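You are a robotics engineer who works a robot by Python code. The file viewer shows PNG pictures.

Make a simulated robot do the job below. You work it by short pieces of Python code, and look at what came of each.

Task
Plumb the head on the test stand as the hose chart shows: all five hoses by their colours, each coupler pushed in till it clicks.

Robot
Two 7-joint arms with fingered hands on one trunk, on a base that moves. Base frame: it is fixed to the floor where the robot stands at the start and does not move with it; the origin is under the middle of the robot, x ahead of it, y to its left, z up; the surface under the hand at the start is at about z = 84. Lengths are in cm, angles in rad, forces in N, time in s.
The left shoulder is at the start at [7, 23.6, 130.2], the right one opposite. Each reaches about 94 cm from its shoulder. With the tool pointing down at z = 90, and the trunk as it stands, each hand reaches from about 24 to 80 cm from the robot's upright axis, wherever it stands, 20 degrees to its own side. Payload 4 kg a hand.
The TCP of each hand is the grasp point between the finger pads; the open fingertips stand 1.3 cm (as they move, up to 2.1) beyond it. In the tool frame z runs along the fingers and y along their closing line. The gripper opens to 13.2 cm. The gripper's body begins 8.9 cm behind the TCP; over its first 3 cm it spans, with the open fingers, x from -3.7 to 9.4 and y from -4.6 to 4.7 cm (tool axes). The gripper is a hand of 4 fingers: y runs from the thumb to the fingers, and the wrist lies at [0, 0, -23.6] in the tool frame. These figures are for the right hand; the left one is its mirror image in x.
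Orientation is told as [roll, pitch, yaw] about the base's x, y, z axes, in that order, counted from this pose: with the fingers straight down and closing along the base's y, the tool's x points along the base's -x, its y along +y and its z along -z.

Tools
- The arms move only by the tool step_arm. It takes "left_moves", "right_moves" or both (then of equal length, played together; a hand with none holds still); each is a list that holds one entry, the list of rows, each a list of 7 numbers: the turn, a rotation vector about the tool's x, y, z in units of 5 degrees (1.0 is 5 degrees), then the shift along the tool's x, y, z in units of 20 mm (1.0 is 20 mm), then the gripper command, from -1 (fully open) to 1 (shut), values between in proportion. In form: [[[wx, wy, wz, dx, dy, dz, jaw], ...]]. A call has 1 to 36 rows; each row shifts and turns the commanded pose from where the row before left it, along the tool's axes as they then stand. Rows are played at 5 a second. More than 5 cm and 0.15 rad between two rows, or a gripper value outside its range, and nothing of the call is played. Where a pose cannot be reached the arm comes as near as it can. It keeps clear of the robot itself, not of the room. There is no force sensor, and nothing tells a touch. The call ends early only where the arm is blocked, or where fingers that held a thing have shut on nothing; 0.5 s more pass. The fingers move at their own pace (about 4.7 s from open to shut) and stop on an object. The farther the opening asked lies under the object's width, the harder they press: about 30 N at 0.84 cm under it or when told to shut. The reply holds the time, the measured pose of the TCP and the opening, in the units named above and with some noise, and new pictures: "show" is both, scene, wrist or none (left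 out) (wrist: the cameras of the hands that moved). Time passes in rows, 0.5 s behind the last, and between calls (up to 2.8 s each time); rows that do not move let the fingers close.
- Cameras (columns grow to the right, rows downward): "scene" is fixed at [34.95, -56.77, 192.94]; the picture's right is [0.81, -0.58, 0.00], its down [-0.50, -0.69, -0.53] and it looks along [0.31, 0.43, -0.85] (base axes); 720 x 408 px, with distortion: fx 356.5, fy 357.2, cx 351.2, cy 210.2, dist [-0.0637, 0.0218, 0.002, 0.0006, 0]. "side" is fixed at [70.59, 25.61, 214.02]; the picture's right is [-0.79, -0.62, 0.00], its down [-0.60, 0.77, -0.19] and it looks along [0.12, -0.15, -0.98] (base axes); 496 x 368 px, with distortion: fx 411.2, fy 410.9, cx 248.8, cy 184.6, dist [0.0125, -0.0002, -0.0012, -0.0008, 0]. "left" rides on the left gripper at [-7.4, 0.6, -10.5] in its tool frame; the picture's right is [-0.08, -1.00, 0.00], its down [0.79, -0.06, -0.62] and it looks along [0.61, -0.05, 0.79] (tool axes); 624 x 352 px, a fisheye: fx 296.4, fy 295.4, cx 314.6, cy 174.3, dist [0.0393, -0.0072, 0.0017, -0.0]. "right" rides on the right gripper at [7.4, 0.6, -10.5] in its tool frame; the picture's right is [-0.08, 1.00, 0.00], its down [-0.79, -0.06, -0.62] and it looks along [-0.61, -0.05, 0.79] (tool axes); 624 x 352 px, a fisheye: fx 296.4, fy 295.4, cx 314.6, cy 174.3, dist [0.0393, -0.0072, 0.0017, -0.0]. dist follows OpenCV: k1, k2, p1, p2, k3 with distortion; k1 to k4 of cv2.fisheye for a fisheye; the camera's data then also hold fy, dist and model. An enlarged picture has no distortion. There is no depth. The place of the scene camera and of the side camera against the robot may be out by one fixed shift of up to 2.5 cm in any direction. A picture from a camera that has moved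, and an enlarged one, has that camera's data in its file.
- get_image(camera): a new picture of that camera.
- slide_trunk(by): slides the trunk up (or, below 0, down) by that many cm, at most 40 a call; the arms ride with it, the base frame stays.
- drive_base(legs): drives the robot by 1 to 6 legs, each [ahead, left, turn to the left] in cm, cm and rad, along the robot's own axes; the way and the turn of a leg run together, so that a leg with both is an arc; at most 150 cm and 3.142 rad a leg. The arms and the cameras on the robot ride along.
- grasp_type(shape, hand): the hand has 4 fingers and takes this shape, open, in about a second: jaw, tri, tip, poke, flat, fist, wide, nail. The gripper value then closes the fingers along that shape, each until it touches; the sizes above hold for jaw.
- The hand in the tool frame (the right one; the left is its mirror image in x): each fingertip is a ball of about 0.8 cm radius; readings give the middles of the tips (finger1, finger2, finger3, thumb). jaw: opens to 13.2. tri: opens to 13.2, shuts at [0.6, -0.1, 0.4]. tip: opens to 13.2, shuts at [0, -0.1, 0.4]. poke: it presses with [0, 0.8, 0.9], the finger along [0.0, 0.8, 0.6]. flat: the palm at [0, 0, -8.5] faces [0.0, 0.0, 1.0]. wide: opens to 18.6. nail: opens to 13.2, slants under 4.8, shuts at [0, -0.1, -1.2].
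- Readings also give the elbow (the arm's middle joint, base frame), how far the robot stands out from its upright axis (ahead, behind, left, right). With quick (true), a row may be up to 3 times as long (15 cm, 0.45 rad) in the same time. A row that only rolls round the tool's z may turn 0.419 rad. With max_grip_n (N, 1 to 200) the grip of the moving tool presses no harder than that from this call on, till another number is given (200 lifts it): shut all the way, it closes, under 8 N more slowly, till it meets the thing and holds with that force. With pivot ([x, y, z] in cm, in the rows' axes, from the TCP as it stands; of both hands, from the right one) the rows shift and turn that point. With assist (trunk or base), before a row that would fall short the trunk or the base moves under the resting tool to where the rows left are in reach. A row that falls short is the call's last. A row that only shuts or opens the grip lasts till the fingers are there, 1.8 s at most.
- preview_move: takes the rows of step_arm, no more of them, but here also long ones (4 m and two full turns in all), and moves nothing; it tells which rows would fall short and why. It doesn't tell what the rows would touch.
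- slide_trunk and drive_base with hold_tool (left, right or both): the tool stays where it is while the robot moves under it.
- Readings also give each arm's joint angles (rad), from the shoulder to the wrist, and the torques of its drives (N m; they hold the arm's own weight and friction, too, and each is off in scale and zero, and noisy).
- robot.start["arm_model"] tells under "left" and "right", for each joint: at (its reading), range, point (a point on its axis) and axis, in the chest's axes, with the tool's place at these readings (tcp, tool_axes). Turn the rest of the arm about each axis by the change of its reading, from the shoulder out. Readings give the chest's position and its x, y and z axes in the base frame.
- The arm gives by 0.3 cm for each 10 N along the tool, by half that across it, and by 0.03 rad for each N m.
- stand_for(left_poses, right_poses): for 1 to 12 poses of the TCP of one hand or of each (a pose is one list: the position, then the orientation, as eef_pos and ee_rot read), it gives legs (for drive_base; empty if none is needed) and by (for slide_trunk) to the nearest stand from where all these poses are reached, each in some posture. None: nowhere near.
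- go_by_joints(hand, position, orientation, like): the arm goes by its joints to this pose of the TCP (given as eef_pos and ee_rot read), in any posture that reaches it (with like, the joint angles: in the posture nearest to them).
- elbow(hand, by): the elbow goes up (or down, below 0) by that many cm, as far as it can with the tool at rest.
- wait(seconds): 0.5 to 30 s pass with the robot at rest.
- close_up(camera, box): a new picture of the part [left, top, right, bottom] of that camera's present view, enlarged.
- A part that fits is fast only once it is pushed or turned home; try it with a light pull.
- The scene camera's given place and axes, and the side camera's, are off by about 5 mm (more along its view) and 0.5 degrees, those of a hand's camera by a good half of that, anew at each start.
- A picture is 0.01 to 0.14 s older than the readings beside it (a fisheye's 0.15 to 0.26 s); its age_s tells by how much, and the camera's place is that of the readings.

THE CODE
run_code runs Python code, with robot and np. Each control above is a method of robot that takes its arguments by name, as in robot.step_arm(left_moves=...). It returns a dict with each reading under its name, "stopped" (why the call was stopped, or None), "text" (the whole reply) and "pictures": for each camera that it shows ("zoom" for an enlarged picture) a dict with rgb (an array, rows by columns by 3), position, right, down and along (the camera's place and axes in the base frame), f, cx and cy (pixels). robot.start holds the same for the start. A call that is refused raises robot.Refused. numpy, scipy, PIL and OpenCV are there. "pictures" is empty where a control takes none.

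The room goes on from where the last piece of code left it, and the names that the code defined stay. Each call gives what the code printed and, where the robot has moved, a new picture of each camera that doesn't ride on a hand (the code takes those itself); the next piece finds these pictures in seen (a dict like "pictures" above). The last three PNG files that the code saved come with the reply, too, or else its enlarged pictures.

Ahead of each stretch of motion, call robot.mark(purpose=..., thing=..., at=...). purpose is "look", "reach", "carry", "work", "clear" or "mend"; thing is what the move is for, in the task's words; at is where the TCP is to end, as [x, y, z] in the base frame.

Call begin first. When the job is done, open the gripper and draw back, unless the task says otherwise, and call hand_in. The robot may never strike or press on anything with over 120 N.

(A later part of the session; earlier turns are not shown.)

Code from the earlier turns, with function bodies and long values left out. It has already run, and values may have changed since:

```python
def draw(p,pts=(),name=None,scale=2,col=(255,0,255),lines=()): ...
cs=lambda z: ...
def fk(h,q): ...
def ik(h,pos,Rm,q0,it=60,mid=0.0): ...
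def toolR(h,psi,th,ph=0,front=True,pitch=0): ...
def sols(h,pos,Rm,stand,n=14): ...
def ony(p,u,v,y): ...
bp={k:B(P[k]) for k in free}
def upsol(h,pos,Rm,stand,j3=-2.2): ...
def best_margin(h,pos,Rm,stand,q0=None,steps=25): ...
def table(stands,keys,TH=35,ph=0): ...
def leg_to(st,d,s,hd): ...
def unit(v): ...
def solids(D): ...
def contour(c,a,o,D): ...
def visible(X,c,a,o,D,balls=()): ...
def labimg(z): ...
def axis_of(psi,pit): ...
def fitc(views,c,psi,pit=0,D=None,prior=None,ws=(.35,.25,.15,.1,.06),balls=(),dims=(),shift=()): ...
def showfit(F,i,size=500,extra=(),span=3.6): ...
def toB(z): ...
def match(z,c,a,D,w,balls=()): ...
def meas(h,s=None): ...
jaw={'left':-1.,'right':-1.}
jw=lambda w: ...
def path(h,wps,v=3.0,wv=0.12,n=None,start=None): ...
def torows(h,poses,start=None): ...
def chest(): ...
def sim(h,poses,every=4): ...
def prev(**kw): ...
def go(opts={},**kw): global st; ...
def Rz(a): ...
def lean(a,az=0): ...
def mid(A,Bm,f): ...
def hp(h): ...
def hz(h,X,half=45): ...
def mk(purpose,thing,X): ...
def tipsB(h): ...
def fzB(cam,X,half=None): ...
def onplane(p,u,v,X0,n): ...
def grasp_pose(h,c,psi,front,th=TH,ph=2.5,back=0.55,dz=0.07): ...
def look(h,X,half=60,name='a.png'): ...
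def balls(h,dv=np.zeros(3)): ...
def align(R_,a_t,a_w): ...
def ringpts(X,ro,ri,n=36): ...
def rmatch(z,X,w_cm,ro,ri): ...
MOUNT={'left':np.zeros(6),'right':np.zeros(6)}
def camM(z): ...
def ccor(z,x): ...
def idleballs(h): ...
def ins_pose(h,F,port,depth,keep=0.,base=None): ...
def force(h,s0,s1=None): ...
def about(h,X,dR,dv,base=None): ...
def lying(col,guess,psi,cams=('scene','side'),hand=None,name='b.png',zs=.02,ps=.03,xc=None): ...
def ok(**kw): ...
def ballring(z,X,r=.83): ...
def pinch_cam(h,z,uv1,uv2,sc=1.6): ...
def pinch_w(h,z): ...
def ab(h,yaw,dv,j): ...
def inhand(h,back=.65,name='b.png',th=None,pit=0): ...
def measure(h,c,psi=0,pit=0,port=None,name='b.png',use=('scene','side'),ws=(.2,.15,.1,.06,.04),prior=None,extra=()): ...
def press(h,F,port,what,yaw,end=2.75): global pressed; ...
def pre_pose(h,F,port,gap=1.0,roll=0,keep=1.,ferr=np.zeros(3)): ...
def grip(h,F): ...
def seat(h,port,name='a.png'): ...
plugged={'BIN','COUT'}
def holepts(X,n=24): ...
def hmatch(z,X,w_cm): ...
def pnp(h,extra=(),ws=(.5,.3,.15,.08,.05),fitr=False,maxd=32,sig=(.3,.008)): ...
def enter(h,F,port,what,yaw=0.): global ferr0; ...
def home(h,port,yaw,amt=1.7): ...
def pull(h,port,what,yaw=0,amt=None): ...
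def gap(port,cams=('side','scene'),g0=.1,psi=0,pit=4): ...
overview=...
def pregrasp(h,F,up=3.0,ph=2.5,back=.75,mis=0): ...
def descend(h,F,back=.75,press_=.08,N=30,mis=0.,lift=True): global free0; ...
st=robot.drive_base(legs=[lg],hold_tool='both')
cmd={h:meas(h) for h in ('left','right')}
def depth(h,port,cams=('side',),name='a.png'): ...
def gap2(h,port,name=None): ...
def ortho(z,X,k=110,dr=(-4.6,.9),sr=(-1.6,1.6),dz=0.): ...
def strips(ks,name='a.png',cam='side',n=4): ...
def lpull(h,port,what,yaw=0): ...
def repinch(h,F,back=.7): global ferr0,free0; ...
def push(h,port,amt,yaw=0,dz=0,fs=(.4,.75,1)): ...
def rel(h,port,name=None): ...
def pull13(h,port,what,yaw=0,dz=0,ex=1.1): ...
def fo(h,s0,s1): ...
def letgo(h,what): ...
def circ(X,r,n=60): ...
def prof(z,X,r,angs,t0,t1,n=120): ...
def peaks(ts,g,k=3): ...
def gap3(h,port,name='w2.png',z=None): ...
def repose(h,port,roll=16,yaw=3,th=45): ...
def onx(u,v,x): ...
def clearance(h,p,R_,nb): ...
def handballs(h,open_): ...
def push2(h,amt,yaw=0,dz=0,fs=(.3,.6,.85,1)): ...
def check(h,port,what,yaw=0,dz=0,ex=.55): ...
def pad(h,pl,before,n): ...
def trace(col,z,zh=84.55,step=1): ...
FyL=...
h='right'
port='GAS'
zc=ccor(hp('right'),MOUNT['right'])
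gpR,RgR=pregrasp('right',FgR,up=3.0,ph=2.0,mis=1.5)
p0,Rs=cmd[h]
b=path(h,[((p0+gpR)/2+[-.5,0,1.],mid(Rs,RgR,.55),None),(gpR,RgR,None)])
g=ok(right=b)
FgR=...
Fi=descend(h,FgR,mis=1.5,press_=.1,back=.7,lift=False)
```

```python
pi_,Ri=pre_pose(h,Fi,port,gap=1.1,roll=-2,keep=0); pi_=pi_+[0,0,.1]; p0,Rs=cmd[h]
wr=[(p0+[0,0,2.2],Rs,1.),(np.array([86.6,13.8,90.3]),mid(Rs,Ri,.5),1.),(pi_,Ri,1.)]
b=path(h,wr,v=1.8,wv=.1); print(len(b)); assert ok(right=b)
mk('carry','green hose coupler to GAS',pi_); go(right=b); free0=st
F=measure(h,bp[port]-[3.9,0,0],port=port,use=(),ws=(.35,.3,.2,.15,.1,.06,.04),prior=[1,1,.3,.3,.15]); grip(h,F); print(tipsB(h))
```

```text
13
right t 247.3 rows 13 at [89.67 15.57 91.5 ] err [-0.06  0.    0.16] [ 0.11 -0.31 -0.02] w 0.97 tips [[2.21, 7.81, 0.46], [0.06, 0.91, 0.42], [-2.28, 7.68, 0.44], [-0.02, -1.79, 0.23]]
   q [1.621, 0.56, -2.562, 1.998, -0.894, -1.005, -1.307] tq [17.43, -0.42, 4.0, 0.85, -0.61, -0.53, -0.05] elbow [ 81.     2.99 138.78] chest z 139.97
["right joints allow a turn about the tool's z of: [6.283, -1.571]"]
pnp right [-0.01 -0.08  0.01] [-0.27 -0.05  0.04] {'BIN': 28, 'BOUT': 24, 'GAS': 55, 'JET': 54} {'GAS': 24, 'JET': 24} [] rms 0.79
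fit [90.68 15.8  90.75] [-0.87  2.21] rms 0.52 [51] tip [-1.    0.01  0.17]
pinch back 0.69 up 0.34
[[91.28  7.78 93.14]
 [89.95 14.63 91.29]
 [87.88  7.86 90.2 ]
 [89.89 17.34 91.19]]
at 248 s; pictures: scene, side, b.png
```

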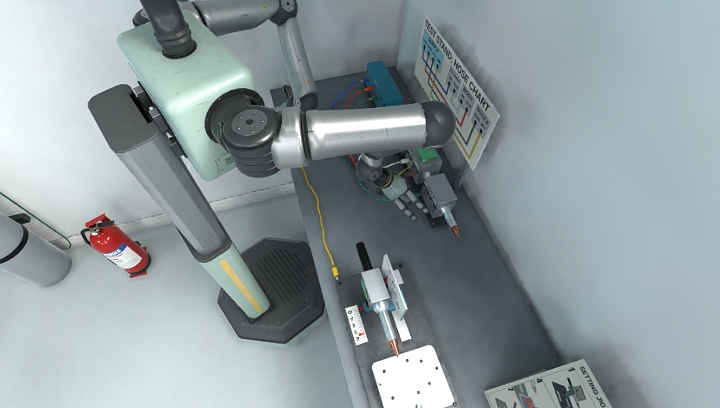

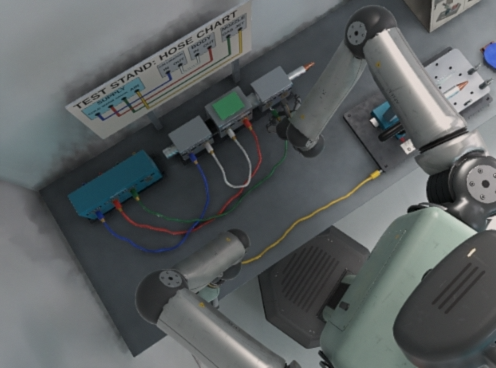

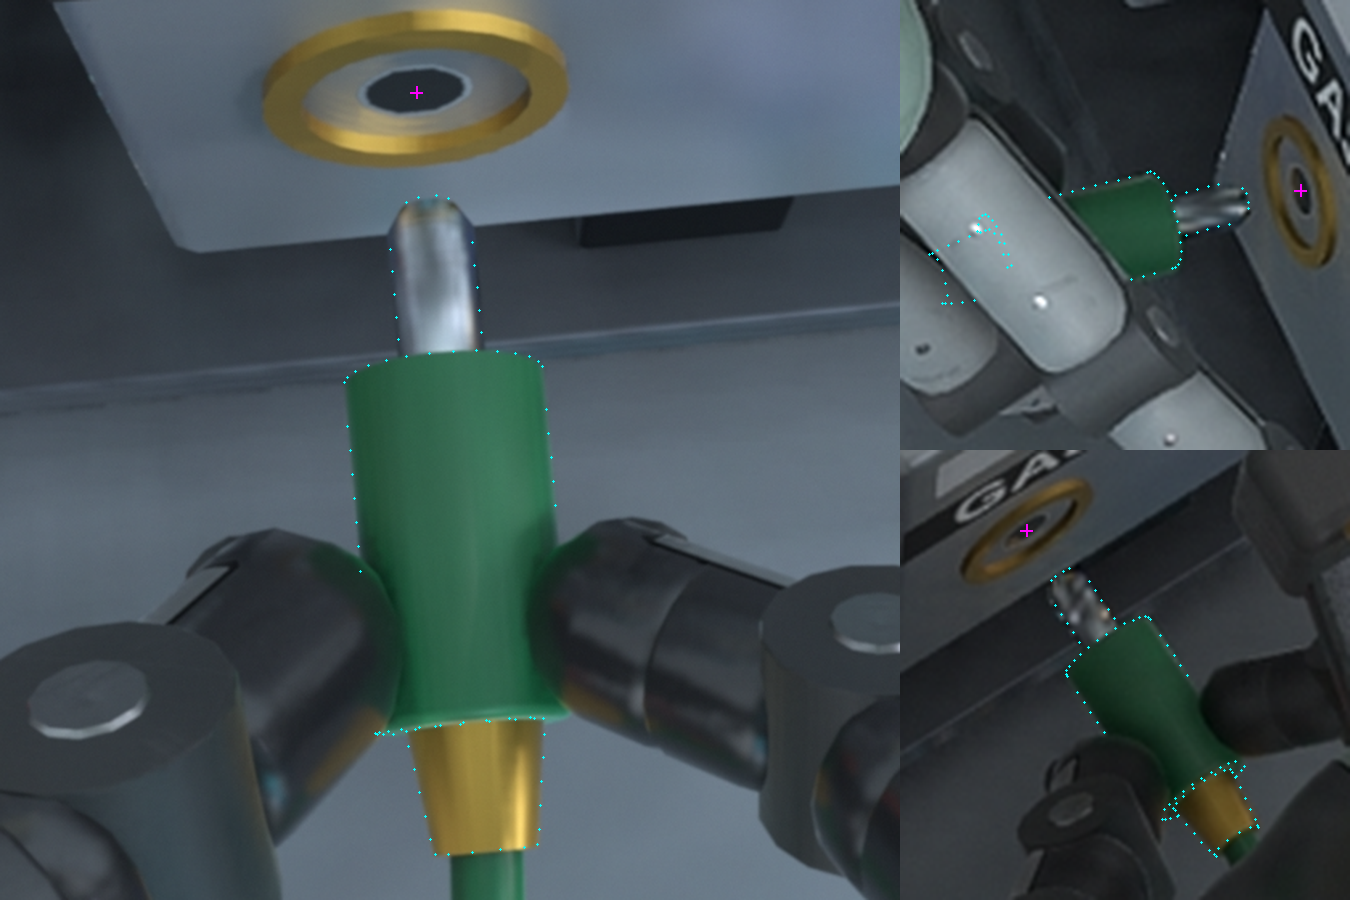

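```python
F=measure(h,F['c'],F['psi'],F['pit'],port=port,use=('scene','side'),prior=[1,1,.3,.3,.15],name=None)
e=enter(h,F,port,'green hose coupler: push into GAS till it clicks',-1.6); print(e)
if e:
    plugged.add(port)
    push2(h,1.85,-1.8,0.0,fs=(.3,.58,.82,1)); gap3(h,port); print(tipsB(h))
```

```text
pnp right [ 0.   -0.07  0.  ] [-0.26 -0.04  0.01] {'BIN': 28, 'BOUT': 27, 'GAS': 54, 'JET': 53} {'GAS': 24, 'JET': 24} [] rms 0.72
fit [90.68 15.79 90.73] [-0.87  2.24] rms 0.46 [51, 30, 54] tip [-1.   -0.    0.16]
right t 249.9 rows 6 at [91.27 15.55 91.3 ] err [-0.38 -0.07 -0.03] [ 0.02 -0.03  0.16] w 0.97 tips [[2.21, 7.81, 0.46], [0.06, 0.91, 0.42], [-2.28, 7.68, 0.44], [-0.03, -1.6, 0.32]]
   q [1.553, 0.717, -2.384, 1.95, -0.873, -0.965, -1.553] tq [19.11, 0.82, 6.01, -1.45, -0.43, -1.41, -0.11] elbow [ 79.97  -1.81 137.14] chest z 140.04
["right joints allow a turn about the tool's z of: [6.283, -1.571]"]
F [ 5.47  0.8  -0.55] lag [-0.32 -0.07 -0.19]
True
right t 251.1 rows 4 at [92.38 15.63 91.35] err [-1.11 -0.    0.02] [-0.02  0.54  0.72] w 1.05 tips [[2.21, 7.81, 0.46], [0.06, 0.91, 0.42], [-2.28, 7.74, 0.29], [-0.05, -1.63, 0.14]]
   q [1.477, 0.777, -2.246, 1.904, -0.908, -0.955, -1.639] tq [26.87, 3.55, 8.76, -10.84, 0.05, -4.19, 0.03] elbow [ 79.3   -3.68 135.69] chest z 139.96
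["right joints allow a turn about the tool's z of: [6.283, -1.571]"]
F [27.84 -0.04 -7.45]
pnp right [0.08 0.11 0.01] [-0.34  0.05  0.06] {'BIN': 42, 'BOUT': 32, 'GAS': 30, 'JET': 33} {'JET': 24} [] rms 0.90
 ring [(-0.11, 4.6), (0.043, 2.7), (0.185, 4.3)]
 body rear [(-2.759, 5.0)]
 ferrule rear [(-3.763, 6.6)]
[[93.83  7.78 92.92]
 [92.62 14.68 91.12]
 [90.19  7.93 90.29]
 [92.55 17.23 91.09]]
at 251 s; pictures: scene, side, w2.png
```

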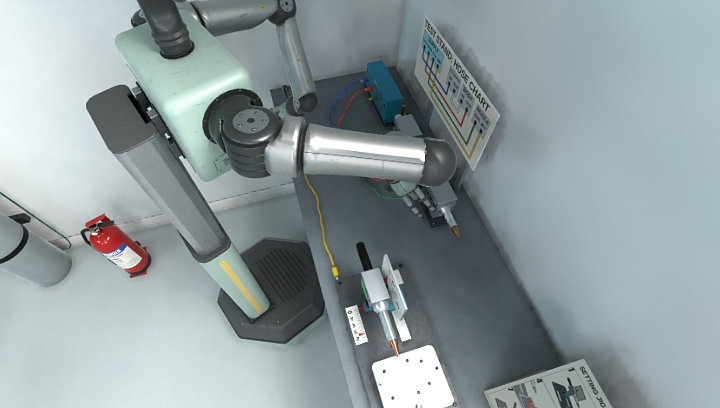

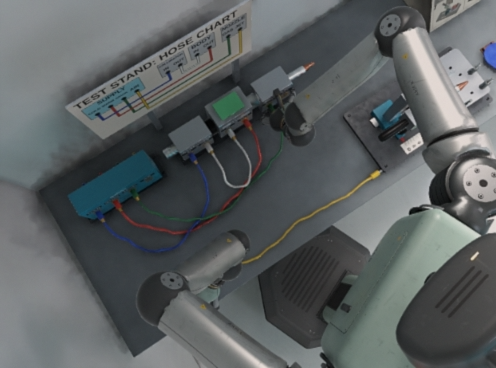

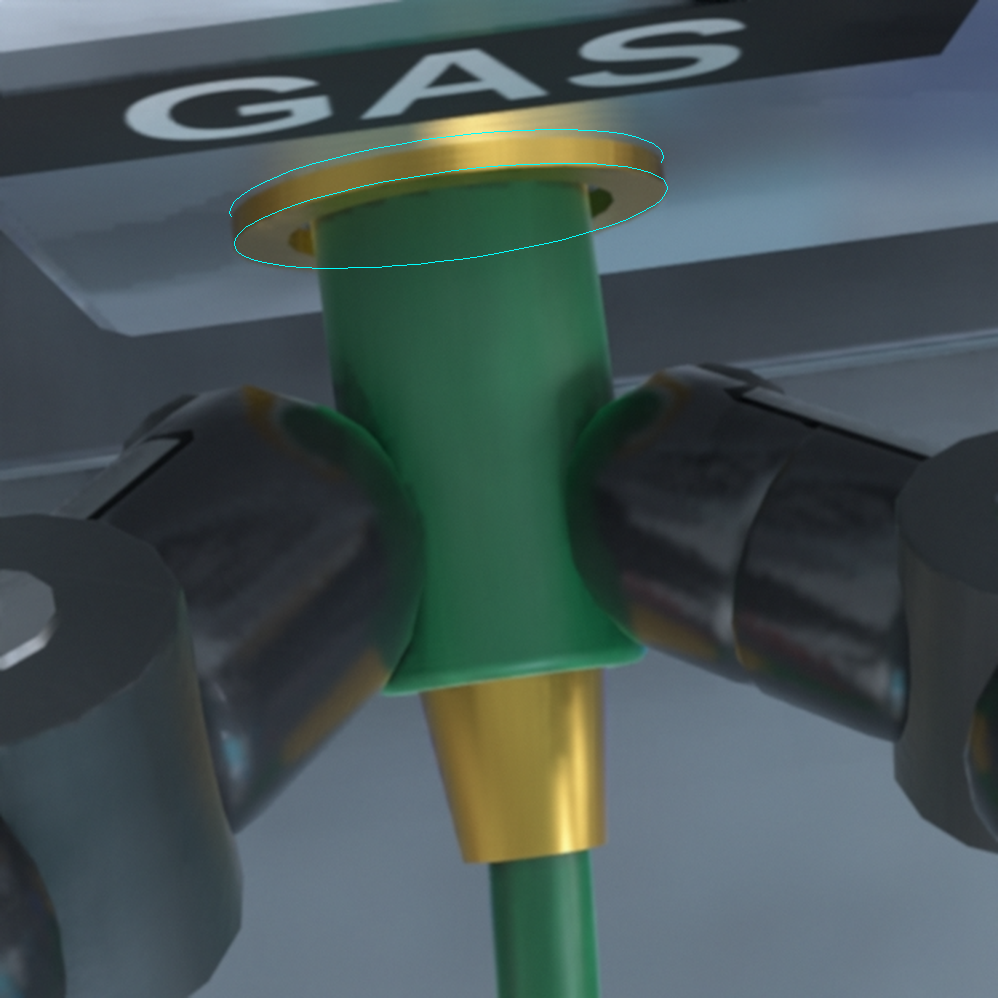

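```python
okk=check(h,port,'green hose coupler at GAS',1.8,0,ex=.48); print(okk)
if okk:
    letgo(h,'green hose'); gap3(h,port,None)
    h='left'; TH=42
    FyL=lying('yel',FyL['c'],np.degrees(FyL['psi']),(),hand='left',zs=.3,name='w1.png')
    if FyL['n'][0]>55:
        FyL['c'][2]=min(FyL['c'][2],84.95)
        mk('reach','yellow hose, left coupler',cmd[h][0]-[0,0,3]); Fi=descend(h,FyL,mis=2.5,press_=.12,back=.7,lift=False); print(tipsB(h))
```

```text
right t 252.2 rows 3 at [92.17 15.54 91.34] err [ 0.2  -0.08  0.01] [ 0.02 -0.32  0.16] w 0.96 tips [[2.24, 7.65, 0.41], [0.03, 0.77, 0.48], [-2.28, 7.74, 0.29], [0.05, -1.57, 0.35]]
   q [1.424, 0.824, -2.187, 1.93, -0.89, -1.018, -1.71] tq [14.88, 0.76, 4.52, 4.66, -0.21, 0.21, -0.14] elbow [ 78.56  -5.11 134.44] chest z 140.02
["right joints allow a turn about the tool's z of: [6.283, -1.571]"]
F [-7.38  1.58  3.71] moved [-0.21 -0.08 -0.01] lag [ 0.26 -0.08 -0.15]
pnp right [ 0.06  0.02 -0.08] [-0.3   0.06  0.03] {'BIN': 36, 'BOUT': 34, 'GAS': 41, 'JET': 34} {'JET': 24} [] rms 1.04
 ring [(-0.121, 4.6), (0.032, 2.7), (0.191, 3.8)]
 body rear [(-2.778, 5.0)]
 ferrule rear [(-3.77, 6.6)]
True
right t 253.7 rows 1 at [91.84 15.73 91.35] err [-0.12  0.11  0.02] [0.02 0.03 0.16] w 3.0 tips [[2.35, 10.14, -0.96], [0.01, 2.15, 0.45], [-2.4, 9.86, -0.91], [0.02, -2.48, 0.34]]
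   q [1.426, 0.824, -2.189, 1.934, -0.89, -1.014, -1.712] tq [17.16, 0.85, 6.02, 1.32, -0.14, -0.6, -0.07] elbow [ 78.55  -5.12 134.26] chest z 140.18
["right joints allow a turn about the tool's z of: [6.283, -1.571]"]
pnp right [ 0.15  0.04 -0.07] [-0.29  0.07  0.05] {'BIN': 31, 'BOUT': 26, 'GAS': 31, 'JET': 35} {'JET': 24} [] rms 0.86
 ring [(-0.11, 4.6), (0.043, 2.9), (0.218, 3.6)]
 body rear [(-2.784, 5.0)]
 ferrule rear [(-3.77, 6.5)]
yel [58.04 69.34 84.96] [90.02  2.33] 0.71 [66]
correct [-0.08  0.12 -3.21] -1.41559914901788
left t 257.2 rows 9 at [58.13 68.63 85.49] err [0.16 0.02 0.37] [ 0.46 -0.25  0.04] w 1.02 tips [[-2.31, 8.08, 0.19], [-0.01, 0.77, 0.43], [2.29, 8.11, 0.21], [-0.07, -1.66, 0.32]]
   q [1.407, 0.049, -2.562, 1.698, -1.36, -0.391, -0.072] tq [10.89, 0.75, 4.28, 2.41, 0.86, 1.09, -0.35] elbow [ 59.85  63.97 131.98] chest z 140.05
["left joints allow a turn about the tool's z of: [2.793, -3.142]"]
F [-4.48 -0.94 -9.52]
in hand [58.54 69.37 85.08] [89.96  2.15] rms 0.47 [54] pinch back 0.64 up 0.29
[[50.04 70.1  87.2 ]
 [57.34 68.89 85.21]
 [50.05 66.71 84.09]
 [59.77 68.97 85.24]]
at 257 s; pictures: scene, side, w2.png, w1.png, b.png
```

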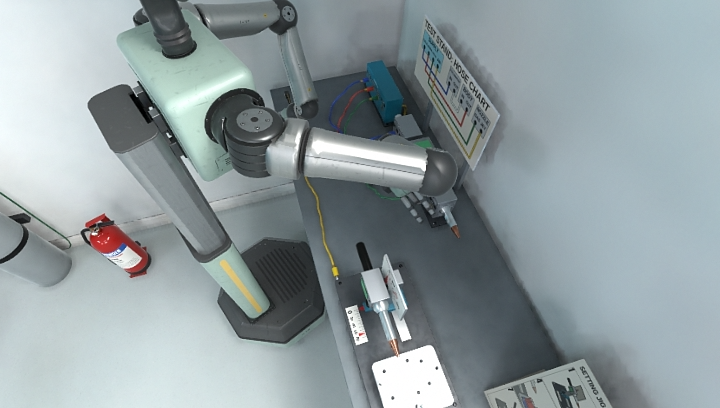

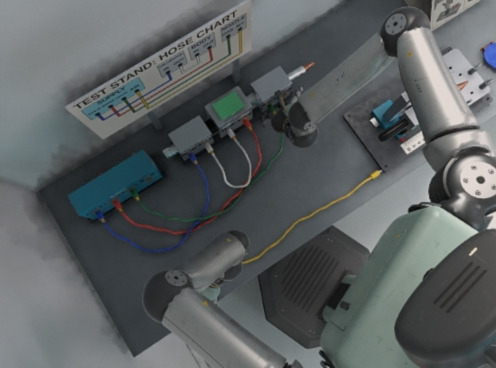

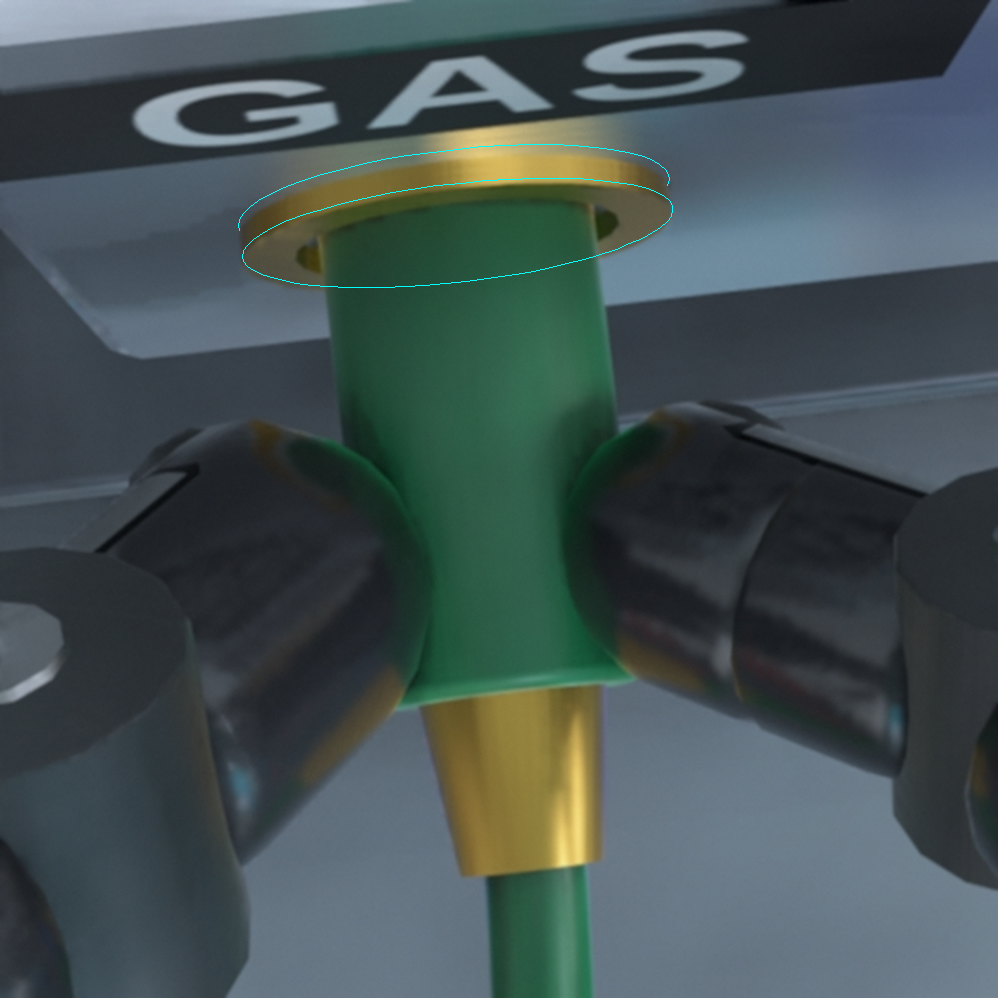

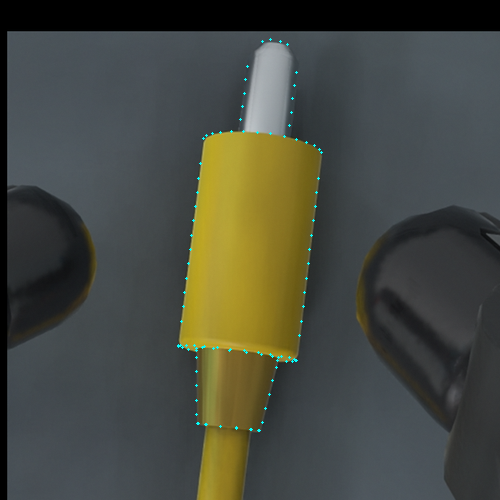

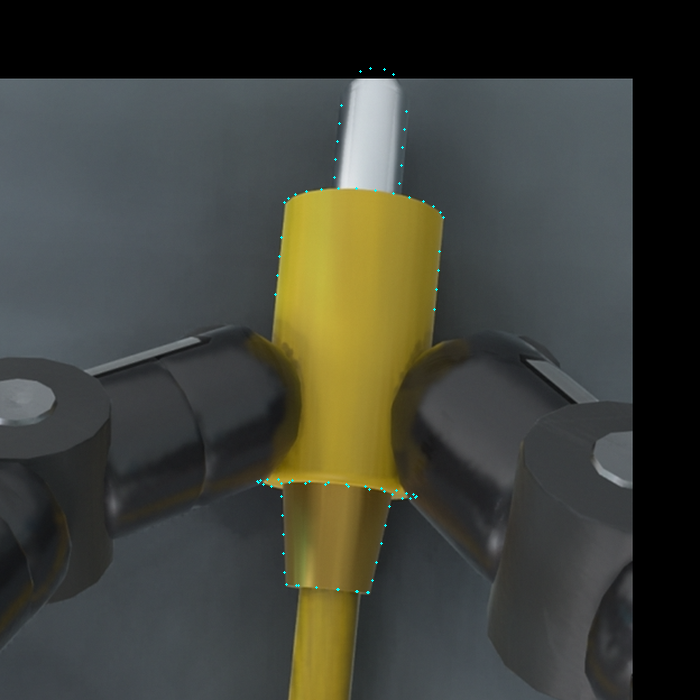

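```python
port='AIR'
pi_,Ri=pre_pose(h,Fi,port,gap=1.1,roll=11,keep=0); pi_=pi_+[0.05,-.1,.2]; p0,Rs=cmd[h]
wl=[(p0+[0,0,2.6],Rs,1.),(np.array([63.,69,92.5]),mid(Rs,Ri,.1),1.),(np.array([73.,68,95.5]),mid(Rs,Ri,.35),1.),(np.array([83.,63.,96.]),mid(Rs,Ri,.72),1.),(np.array([88.2,59.7,93.2]),mid(Rs,Ri,.97),1.),(pi_,Ri,1.)]
RgR=toolR('right',-92,42,2.5,True); pr0,RR0=cmd['right']
wr=[(pr0+[-.3,0,3.],RR0,None),(np.array([84.,14.,96.]),mid(RR0,RgR,.2),None),(np.array([68.,10.5,94.5]),mid(RR0,RgR,.85),None),(np.array([61.5,9.,92.5]),RgR,None)]
a=path('left',wl,v=2.3,wv=.1); n=len(a); b=pad('right',path('right',wr,n=n-5),5,n)
sim('left',a); sim('right',b); g=ok(left=a,right=b); print(n,g)
if g:
    mk('carry','yellow hose coupler to AIR (right hand goes to its other end)',pi_); go(left=a,right=b); free0=st
    F=measure(h,bp[port]-[3.9,0,0],port=port,use=(),ws=(.35,.3,.2,.15,.1,.06,.04),prior=[1,1,.3,.3,.15]); grip(h,F); print(tipsB(h))
```

```text
0 [ 1.41  0.08 -2.53  1.71 -1.39 -0.4  -0.09] err 0.000 elbow [ 59.63  64.65 132.04] wrist [ 62.88  48.41 109.23]
4 [ 1.55  0.12 -2.44  1.8  -1.47 -0.43 -0.26] err 0.000 elbow [ 59.91  65.97 137.  ] wrist [ 65.35  48.37 115.65]
8 [ 1.59  0.14 -2.36  1.74 -1.43 -0.57 -0.7 ] err 0.000 elbow [ 59.8   66.45 138.7 ] wrist [ 68.95  48.75 118.75]
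12 [ 1.59  0.19 -2.29  1.69 -1.23 -0.75 -1.24] err 0.000 elbow [ 59.07  67.83 138.74] wrist [ 70.8   50.12 120.19]
16 [ 1.6   0.26 -2.3   1.67 -0.81 -0.78 -1.94] err 0.000 elbow [ 57.87  69.83 139.08] wrist [ 71.38  53.57 120.43]
20 [ 1.52  0.24 -2.34  1.48 -0.46 -0.66 -2.42] err 0.000 elbow [ 57.88  69.45 136.19] wrist [ 73.16  56.46 116.38]
0 [ 1.4   0.83 -2.15  1.92 -0.9  -1.01 -1.73] err 0.000 elbow [ 78.39  -5.49 133.97] wrist [ 79.79  17.11 117.17]
4 [ 1.3   0.88 -2.01  1.91 -0.91 -1.04 -1.82] err 0.000 elbow [ 77.33  -7.08 132.26] wrist [ 79.92  16.52 117.04]
8 [ 1.62  0.46 -2.41  2.11 -1.45 -0.79 -0.62] err 0.000 elbow [ 81.35   6.83 139.3 ] wrist [ 71.87  25.24 120.16]
12 [ 1.64  0.15 -2.5   2.12 -1.47 -0.34  0.06] err 0.000 elbow [ 79.85  17.36 139.99] wrist [ 65.96  30.01 118.96]
16 [ 1.57  0.16 -2.42  2.07 -1.47 -0.06  0.4 ] err 0.000 elbow [ 79.83  17.18 137.77] wrist [ 65.55  31.57 118.17]
20 [ 1.42  0.23 -2.34  2.09 -1.47 -0.01  0.73] err 0.000 elbow [ 79.78  14.47 132.6 ] wrist [ 63.32  30.06 115.84]
21 True
left t 261.9 rows 21 at [89.96 59.54 91.23] err [ 0.06  0.06 -0.16] [-0.06 -0.01  0.17] w 0.96 tips [[-2.33, 7.84, 0.4], [0.04, 0.88, 0.5], [2.31, 7.72, 0.4], [-0.06, -1.53, 0.32]]
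   q [1.487, 0.279, -2.283, 1.496, -0.475, -0.693, -2.471] tq [21.03, 0.71, 7.9, -0.57, 0.89, -0.81, -0.21] elbow [ 56.99  70.57 135.47] chest z 140.18
right t 261.9 rows 21 at [61.34  9.02 92.39] err [-0.16  0.02 -0.11] [-0.33 -0.16  0.06] w 2.8 tips [[2.35, 10.14, -0.96], [0.01, 2.15, 0.45], [-2.24, 10.27, -1.21], [-0.07, -2.35, 0.35]]
   q [1.506, 0.122, -2.48, 2.119, -1.293, 0.04, 0.778] tq [16.4, 0.17, 3.44, 4.55, -1.07, 0.66, -0.15] elbow [ 79.1   18.4  135.63] chest z 140.18
["left joints allow a turn about the tool's z of: [0.698, -5.76]", "right joints allow a turn about the tool's z of: [2.269, -3.665]"]
pnp left [ 0.06  0.25 -0.33] [-0.07 -0.27  0.31] {'COLD': 35, 'WARM': 30, 'ARGON': 39, 'AIR': 50, 'CIN': 40} {'AIR': 24} [] rms 0.58
fit [90.87 59.25 90.64] [-0.88  1.04] rms 0.48 [49] tip [-0.8  -0.07  0.01]
pinch back 0.67 up 0.45
[[91.65 66.98 94.21]
 [90.21 60.5  91.04]
 [88.08 67.39 91.27]
 [90.28 58.11 90.68]]
at 262 s; pictures: scene, side, b.png
```

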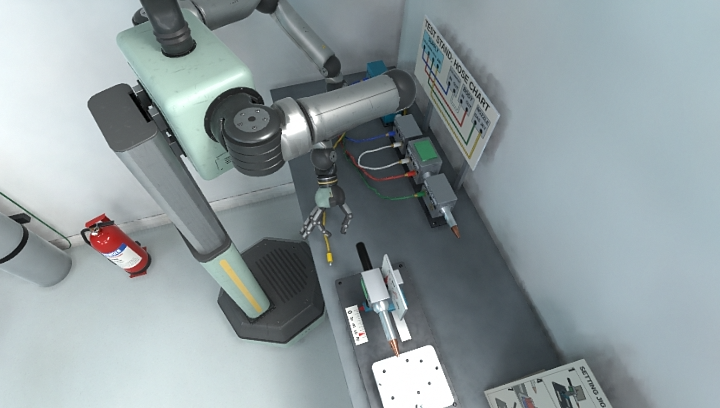

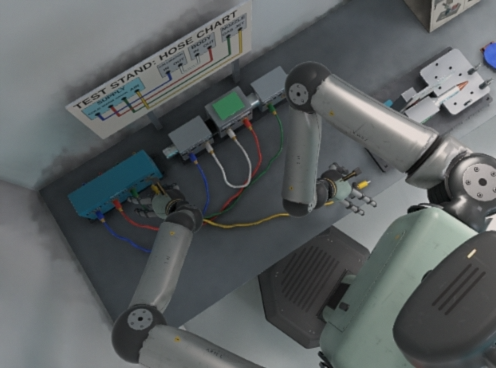

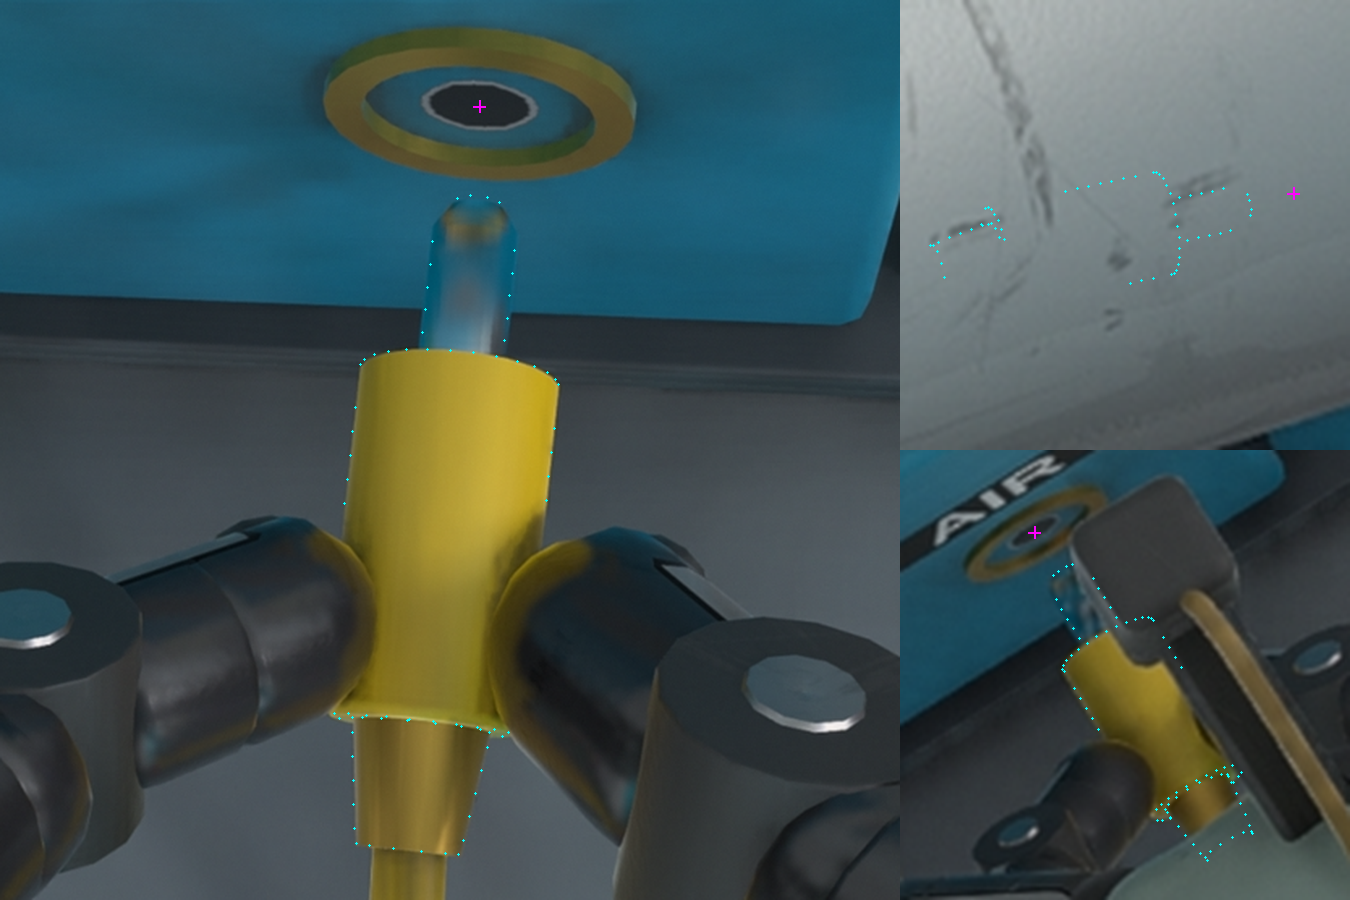

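```python
e=enter(h,F,port,'yellow hose coupler: push into AIR till it clicks',1.3); print(e)
if e:
    plugged.add(port)
    push2(h,2.1,2.0,-0.05,fs=(.3,.58,.82,1)); gap3(h,port); print(tipsB(h))
```

```text
left t 263.9 rows 6 at [91.32 59.47 91.43] err [-0.29  0.06 -0.02] [ 0.23  0.01 -0.13] w 1.02 tips [[-2.34, 7.71, 0.41], [0.04, 0.88, 0.5], [2.31, 7.72, 0.4], [-0.03, -1.74, 0.27]]
   q [1.471, 0.239, -2.239, 1.417, -0.553, -0.656, -2.436] tq [22.87, -0.44, 9.56, -2.34, 1.56, -1.07, -0.17] elbow [ 57.79  69.31 134.98] chest z 140.12
["left joints allow a turn about the tool's z of: [0.873, -5.76]"]
F [ 5.18 -0.18 -0.99] lag [-0.35  0.    0.14]
True
left t 265.1 rows 4 at [92.54 59.43 91.38] err [-1.17  0.03 -0.02] [ 0.02  0.84 -0.27] w 1.13 tips [[-2.34, 7.71, 0.41], [0.04, 0.88, 0.5], [2.31, 7.72, 0.4], [0.02, -1.5, 0.06]]
   q [1.449, 0.197, -2.21, 1.325, -0.597, -0.613, -2.421] tq [28.1, -1.72, 12.98, -6.97, 4.75, -2.87, -0.06] elbow [ 58.24  68.16 133.98] chest z 140.15
["left joints allow a turn about the tool's z of: [0.873, -5.411]"]
F [25.19  0.66 -5.87]
pnp left [-0.09  0.42 -0.27] [-0.14 -0.34  0.4 ] {'WARM': 10, 'ARGON': 20, 'AIR': 21} {} [] rms 0.87
 ring [(-0.241, 3.6), (-0.088, 4.1), (0.245, 2.4)]
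 body rear [(-2.879, 5.1)]
 ferrule rear [(-3.871, 1.3)]
[[93.86 66.84 94.29]
 [92.71 60.41 91.18]
 [90.15 67.14 91.5 ]
 [92.71 58.   90.97]]
at 265 s; pictures: scene, side, w2.png
```

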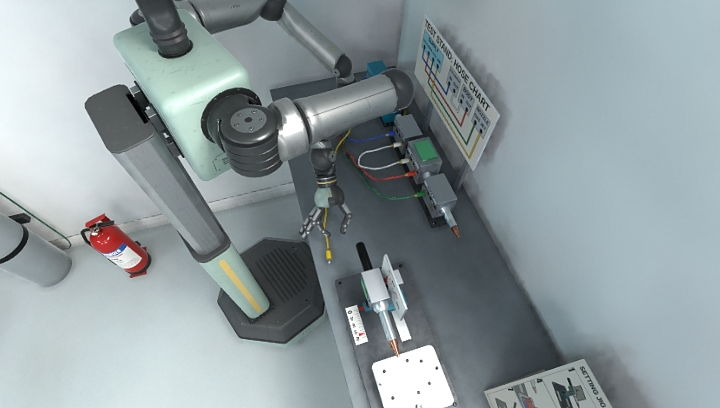

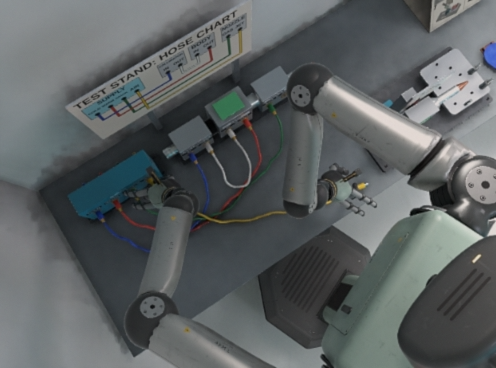

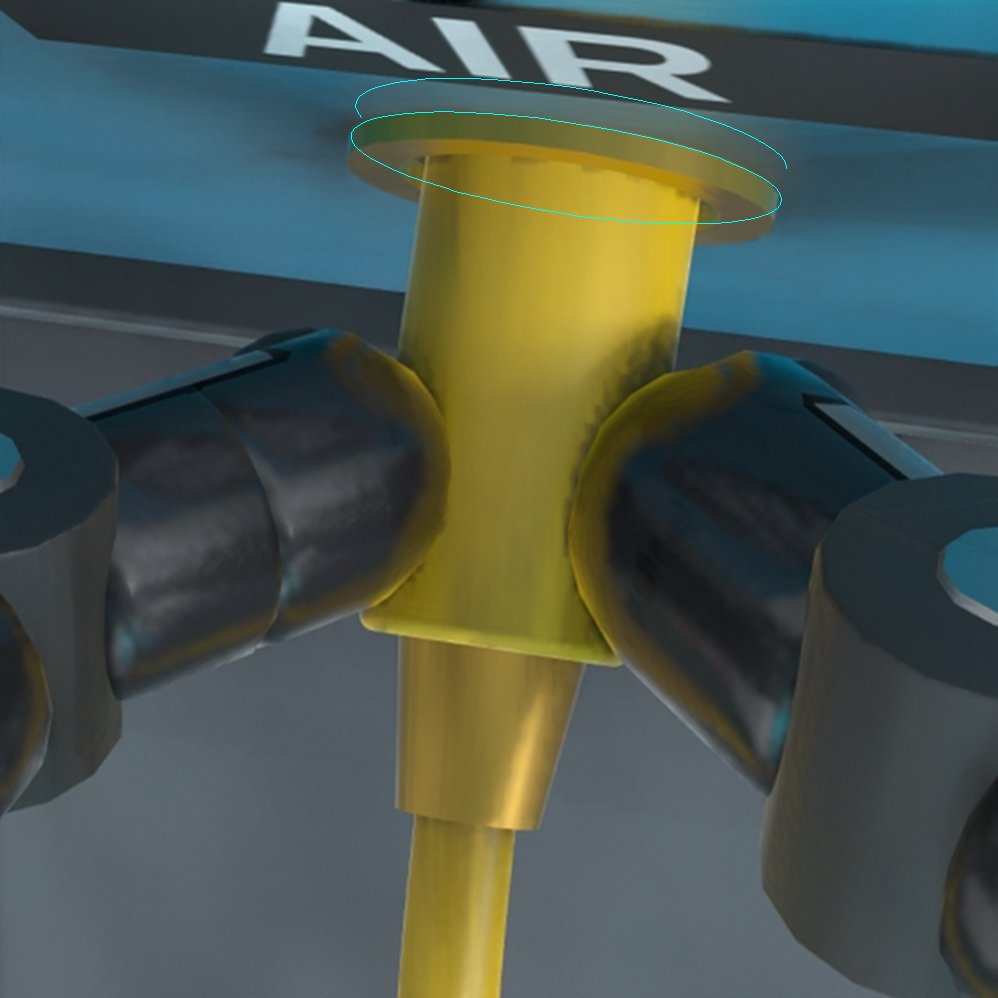

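```python
okk=check(h,port,'yellow hose coupler at AIR',-2.0,0,ex=.62); print(okk)
if okk: letgo(h,'yellow hose')
gap3(h,'AIR',None); gap3(h,'CIN',None)
FyR=lying('yel',[58.3,5,85],-100,cams=('scene',),hand='right',zs=.05)
draw(hp('left'),[],'w1.png')
```

```text
left t 266.2 rows 3 at [92.27 59.48 91.4 ] err [0.41 0.06 0.  ] [-0.24 -0.16  0.15] w 1.05 tips [[-2.34, 7.71, 0.41], [0.04, 0.88, 0.5], [2.31, 7.72, 0.4], [0.0, -1.55, 0.21]]
   q [1.468, 0.23, -2.234, 1.393, -0.55, -0.641, -2.438] tq [18.79, -0.81, 6.99, 1.03, 0.13, 0.11, -0.25] elbow [ 58.21  69.   134.97] chest z 140.2
["left joints allow a turn about the tool's z of: [0.873, -5.585]"]
F [-4.93 -1.51 -0.36] moved [-0.27  0.05  0.02] lag [0.35 0.01 0.16]
pnp left [ 0.02  0.22 -0.29] [-0.06 -0.24  0.26] {'COLD': 40, 'WARM': 12, 'ARGON': 21, 'AIR': 18, 'CIN': 37} {} [] rms 0.60
 ring [(-0.246, 3.4), (-0.093, 4.0), (0.071, 1.7)]
 body rear [(-2.916, 5.0)]
 ferrule rear [(-3.897, 1.9)]
True
left t 267.9 rows 1 at [91.84 59.38 91.22] err [-0.01 -0.03 -0.18] [-0.17  0.12  0.02] w 2.94 tips [[-2.25, 10.15, -1.08], [0.08, 2.2, 0.52], [2.33, 10.37, -1.26], [-0.01, -2.37, 0.31]]
   q [1.468, 0.232, -2.236, 1.398, -0.55, -0.639, -2.438] tq [20.98, -0.21, 7.78, -1.02, 0.78, -0.81, -0.21] elbow [ 58.17  69.17 134.53] chest z 140.21
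["left joints allow a turn about the tool's z of: [0.873, -5.585]"]
pnp left [-0.02  0.44 -0.27] [-0.17 -0.29  0.32] {'COLD': 48, 'WARM': 19, 'ARGON': 23, 'AIR': 25, 'CIN': 36} {} [] rms 0.60
 ring [(-0.246, 3.2), (-0.093, 4.3), (0.092, 1.8)]
 body rear [(-2.942, 4.4)]
 ferrule rear [(-3.911, 1.6)]
pnp left [-0.02  0.44 -0.26] [-0.17 -0.29  0.32] {'COLD': 49, 'WARM': 19, 'ARGON': 23, 'AIR': 25, 'CIN': 36} {} [] rms 0.61
 ring [(-0.246, 4.3), (-0.093, 3.5), (0.092, 2.2)]
 body rear [(-2.923, 7.2)]
 ferrule rear [(-3.911, 9.6)]
yel [58.38  4.97 85.02] [-102.97    0.62] 0.6 [15, 14]
at 268 s; pictures: scene, side, w2.png, b.png, w1.png
```

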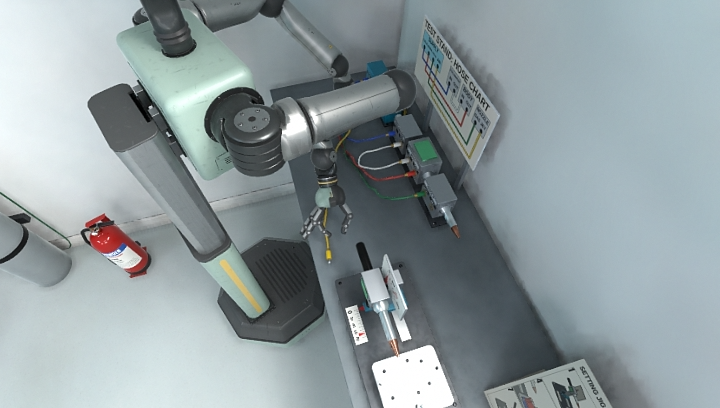

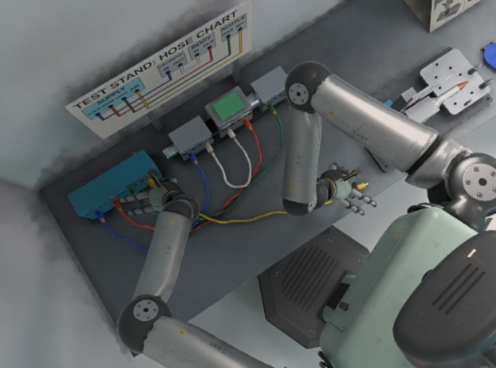

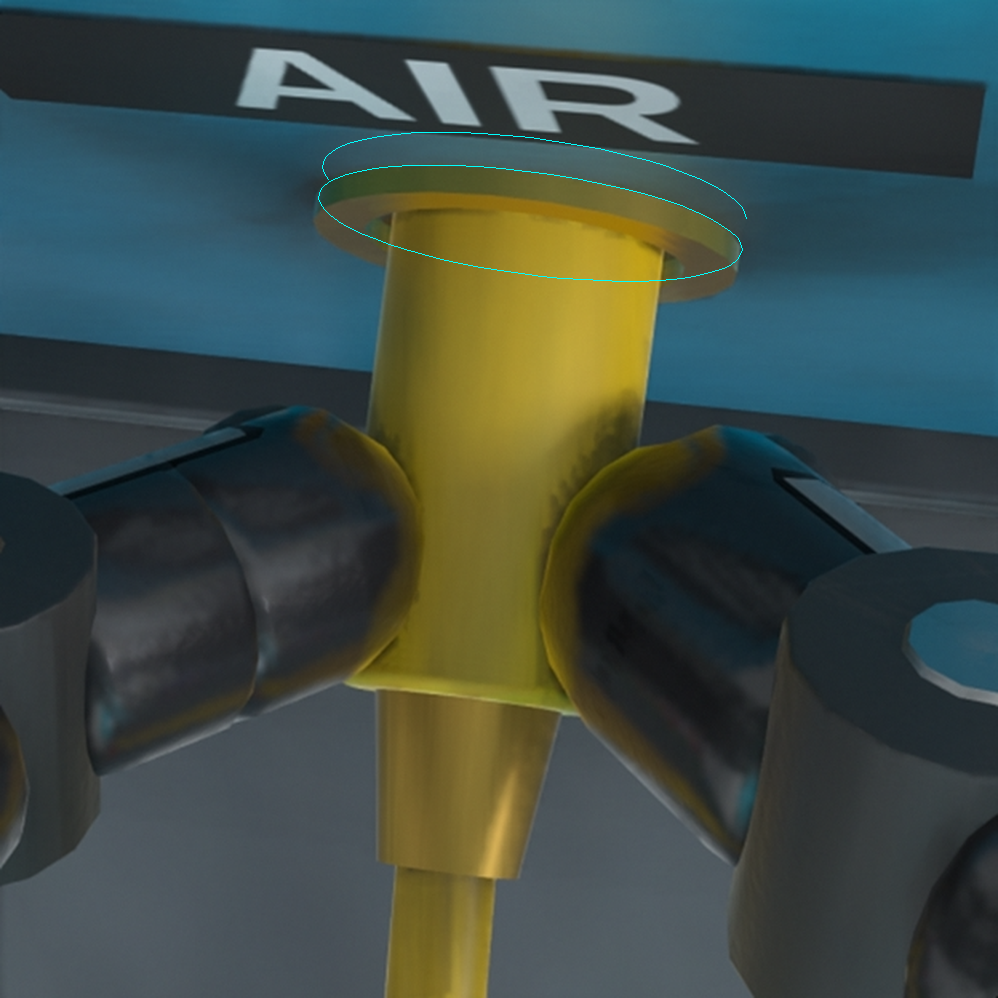

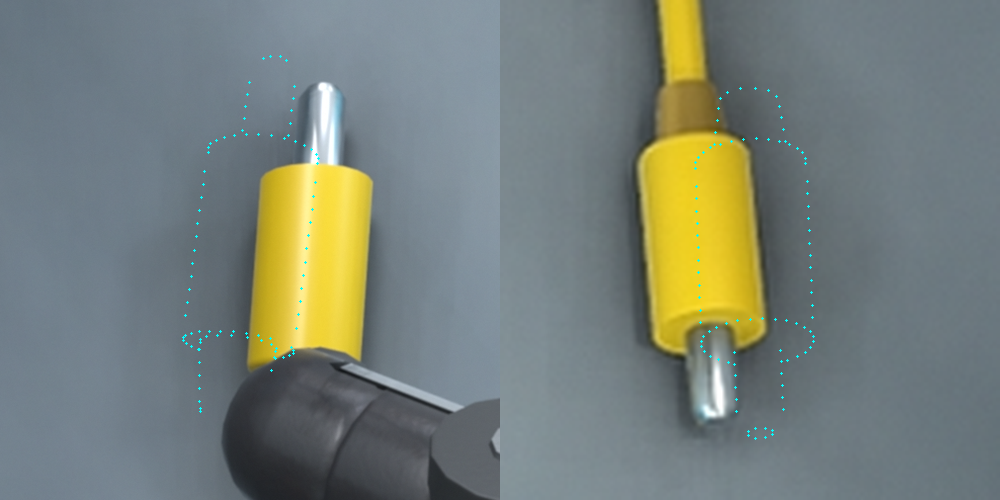

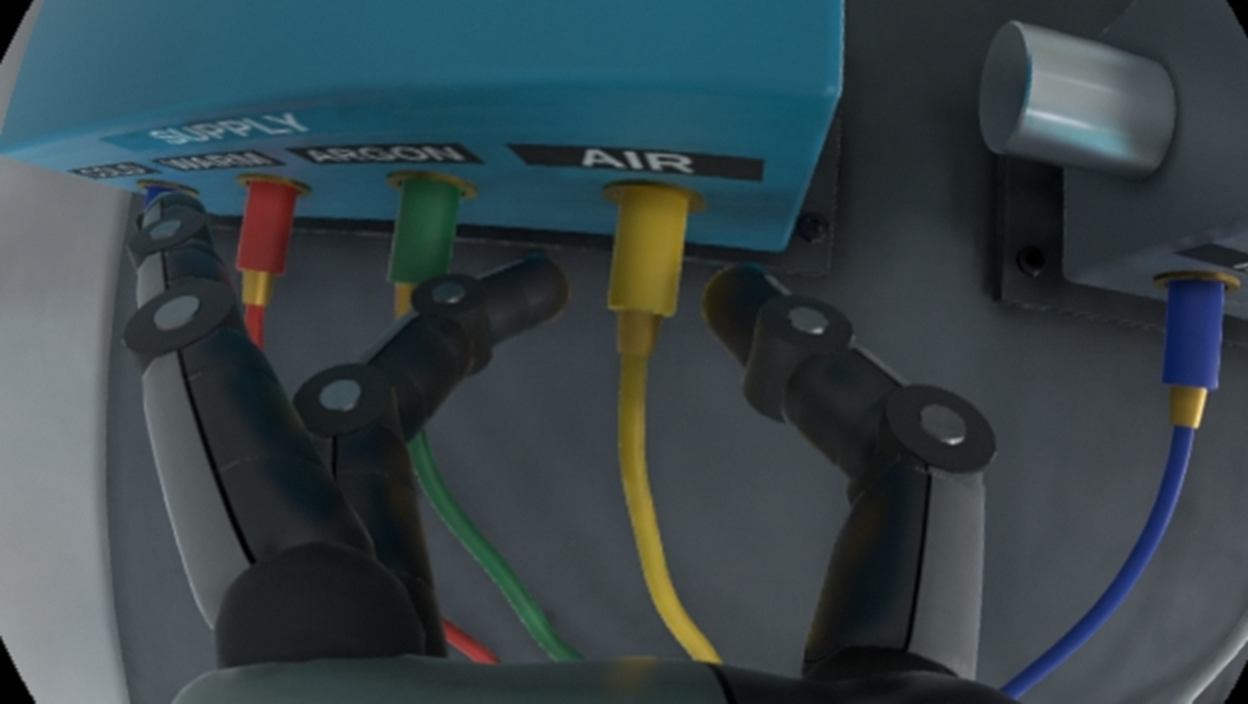

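```python
FyR=lying('yel',[57.6,5.4,85],-101,cams=('scene','side'),name='w1.png')
h='right'; TH=42; gpR,RgR=pregrasp('right',FyR,up=3.0,ph=1.5,mis=1.)
pl0,RL0=cmd['left']; RLe=toolR('left',10,45,4,True); pLe=np.array([80.,66.,103.])
a=path('left',[(pl0+[-.4,0,3.],RL0,jaw['left']),(np.array([87.,61.5,98.5]),mid(RL0,RLe,.4),jw(4.5)),(pLe,RLe,jw(9))],v=2.4); n=len(a)
b=path('right',[(gpR,RgR,None)],n=n); sim('left',a); sim('right',b); g=ok(left=a,right=b); print(n,g)
if g and FyR['n'][0]>55:
    mk('reach','yellow hose, free coupler (left hand draws clear)',gpR-[0,0,3]); go(left=a,right=b)
    FyR=lying('yel',FyR['c'],np.degrees(FyR['psi']),(),hand='right',zs=.3); print(tipsB('right'))
```

```text
yel [57.68  5.34 84.99] [-99.72   0.75] 0.34 [71, 49]
0 [ 1.48  0.25 -2.21  1.41 -0.58 -0.64 -2.45] err 0.000 elbow [ 57.92  69.57 135.1 ] wrist [ 75.46  55.81 117.84]
4 [ 1.55  0.53 -2.11  1.78 -0.62 -0.77 -2.44] err 0.000 elbow [ 51.94  77.1  138.12] wrist [ 69.23  60.21 123.6 ]
8 [ 1.54  0.86 -2.03  2.04 -0.53 -0.83 -2.58] err 0.000 elbow [ 42.45  83.12 137.98] wrist [ 61.42  66.11 125.9 ]
0 [ 1.49  0.15 -2.46  2.11 -1.32  0.03  0.76] err 0.000 elbow [ 79.63  17.38 134.88] wrist [ 63.04  29.75 115.73]
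4 [ 1.36  0.25 -2.4   2.07 -1.39 -0.05  0.79] err 0.000 elbow [ 79.57  14.05 130.89] wrist [ 62.95  28.53 113.31]
8 [ 1.26  0.32 -2.34  2.04 -1.44 -0.12  0.82] err 0.000 elbow [ 78.97  11.15 127.75] wrist [ 62.88  27.33 111.19]
9 True
left t 270.9 rows 9 at [ 79.86  65.95 102.98] err [-0.14 -0.05 -0.02] [-0.05 -0.12 -0.19] w 8.83 tips [[-2.3, 10.09, -1.09], [-0.02, 5.25, 0.53], [2.24, 10.14, -1.15], [0.07, -5.46, 0.4]]
   q [1.696, 0.796, -2.229, 2.059, -0.466, -0.812, -2.485] tq [15.64, -1.03, 9.37, 0.64, 1.07, -0.65, -0.2] elbow [ 44.14  82.14 141.25] chest z 139.86
right t 270.9 rows 9 at [57.42  6.4  88.17] err [-0.23  0.01 -0.15] [-0.23  0.11 -0.04] w 2.8 tips [[2.35, 10.14, -0.96], [0.01, 2.15, 0.45], [-2.24, 10.27, -1.21], [-0.07, -2.35, 0.35]]
   q [1.384, 0.185, -2.525, 2.072, -1.225, -0.037, 0.871] tq [14.78, 0.35, 2.54, 5.17, -0.94, 0.55, 0.02] elbow [ 79.17  15.72 131.23] chest z 139.86
["left joints allow a turn about the tool's z of: [0.698, -6.283]", "right joints allow a turn about the tool's z of: [2.094, -3.84]"]
yel [57.8   6.31 85.01] [-99.54   1.08] 1.11 [23]
[[47.32  7.21 90.74]
 [55.24  6.5  87.9 ]
 [47.78 10.75 87.84]
 [59.69  5.79 87.8 ]]
at 271 s; pictures: scene, side, w1.png, b.png
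```

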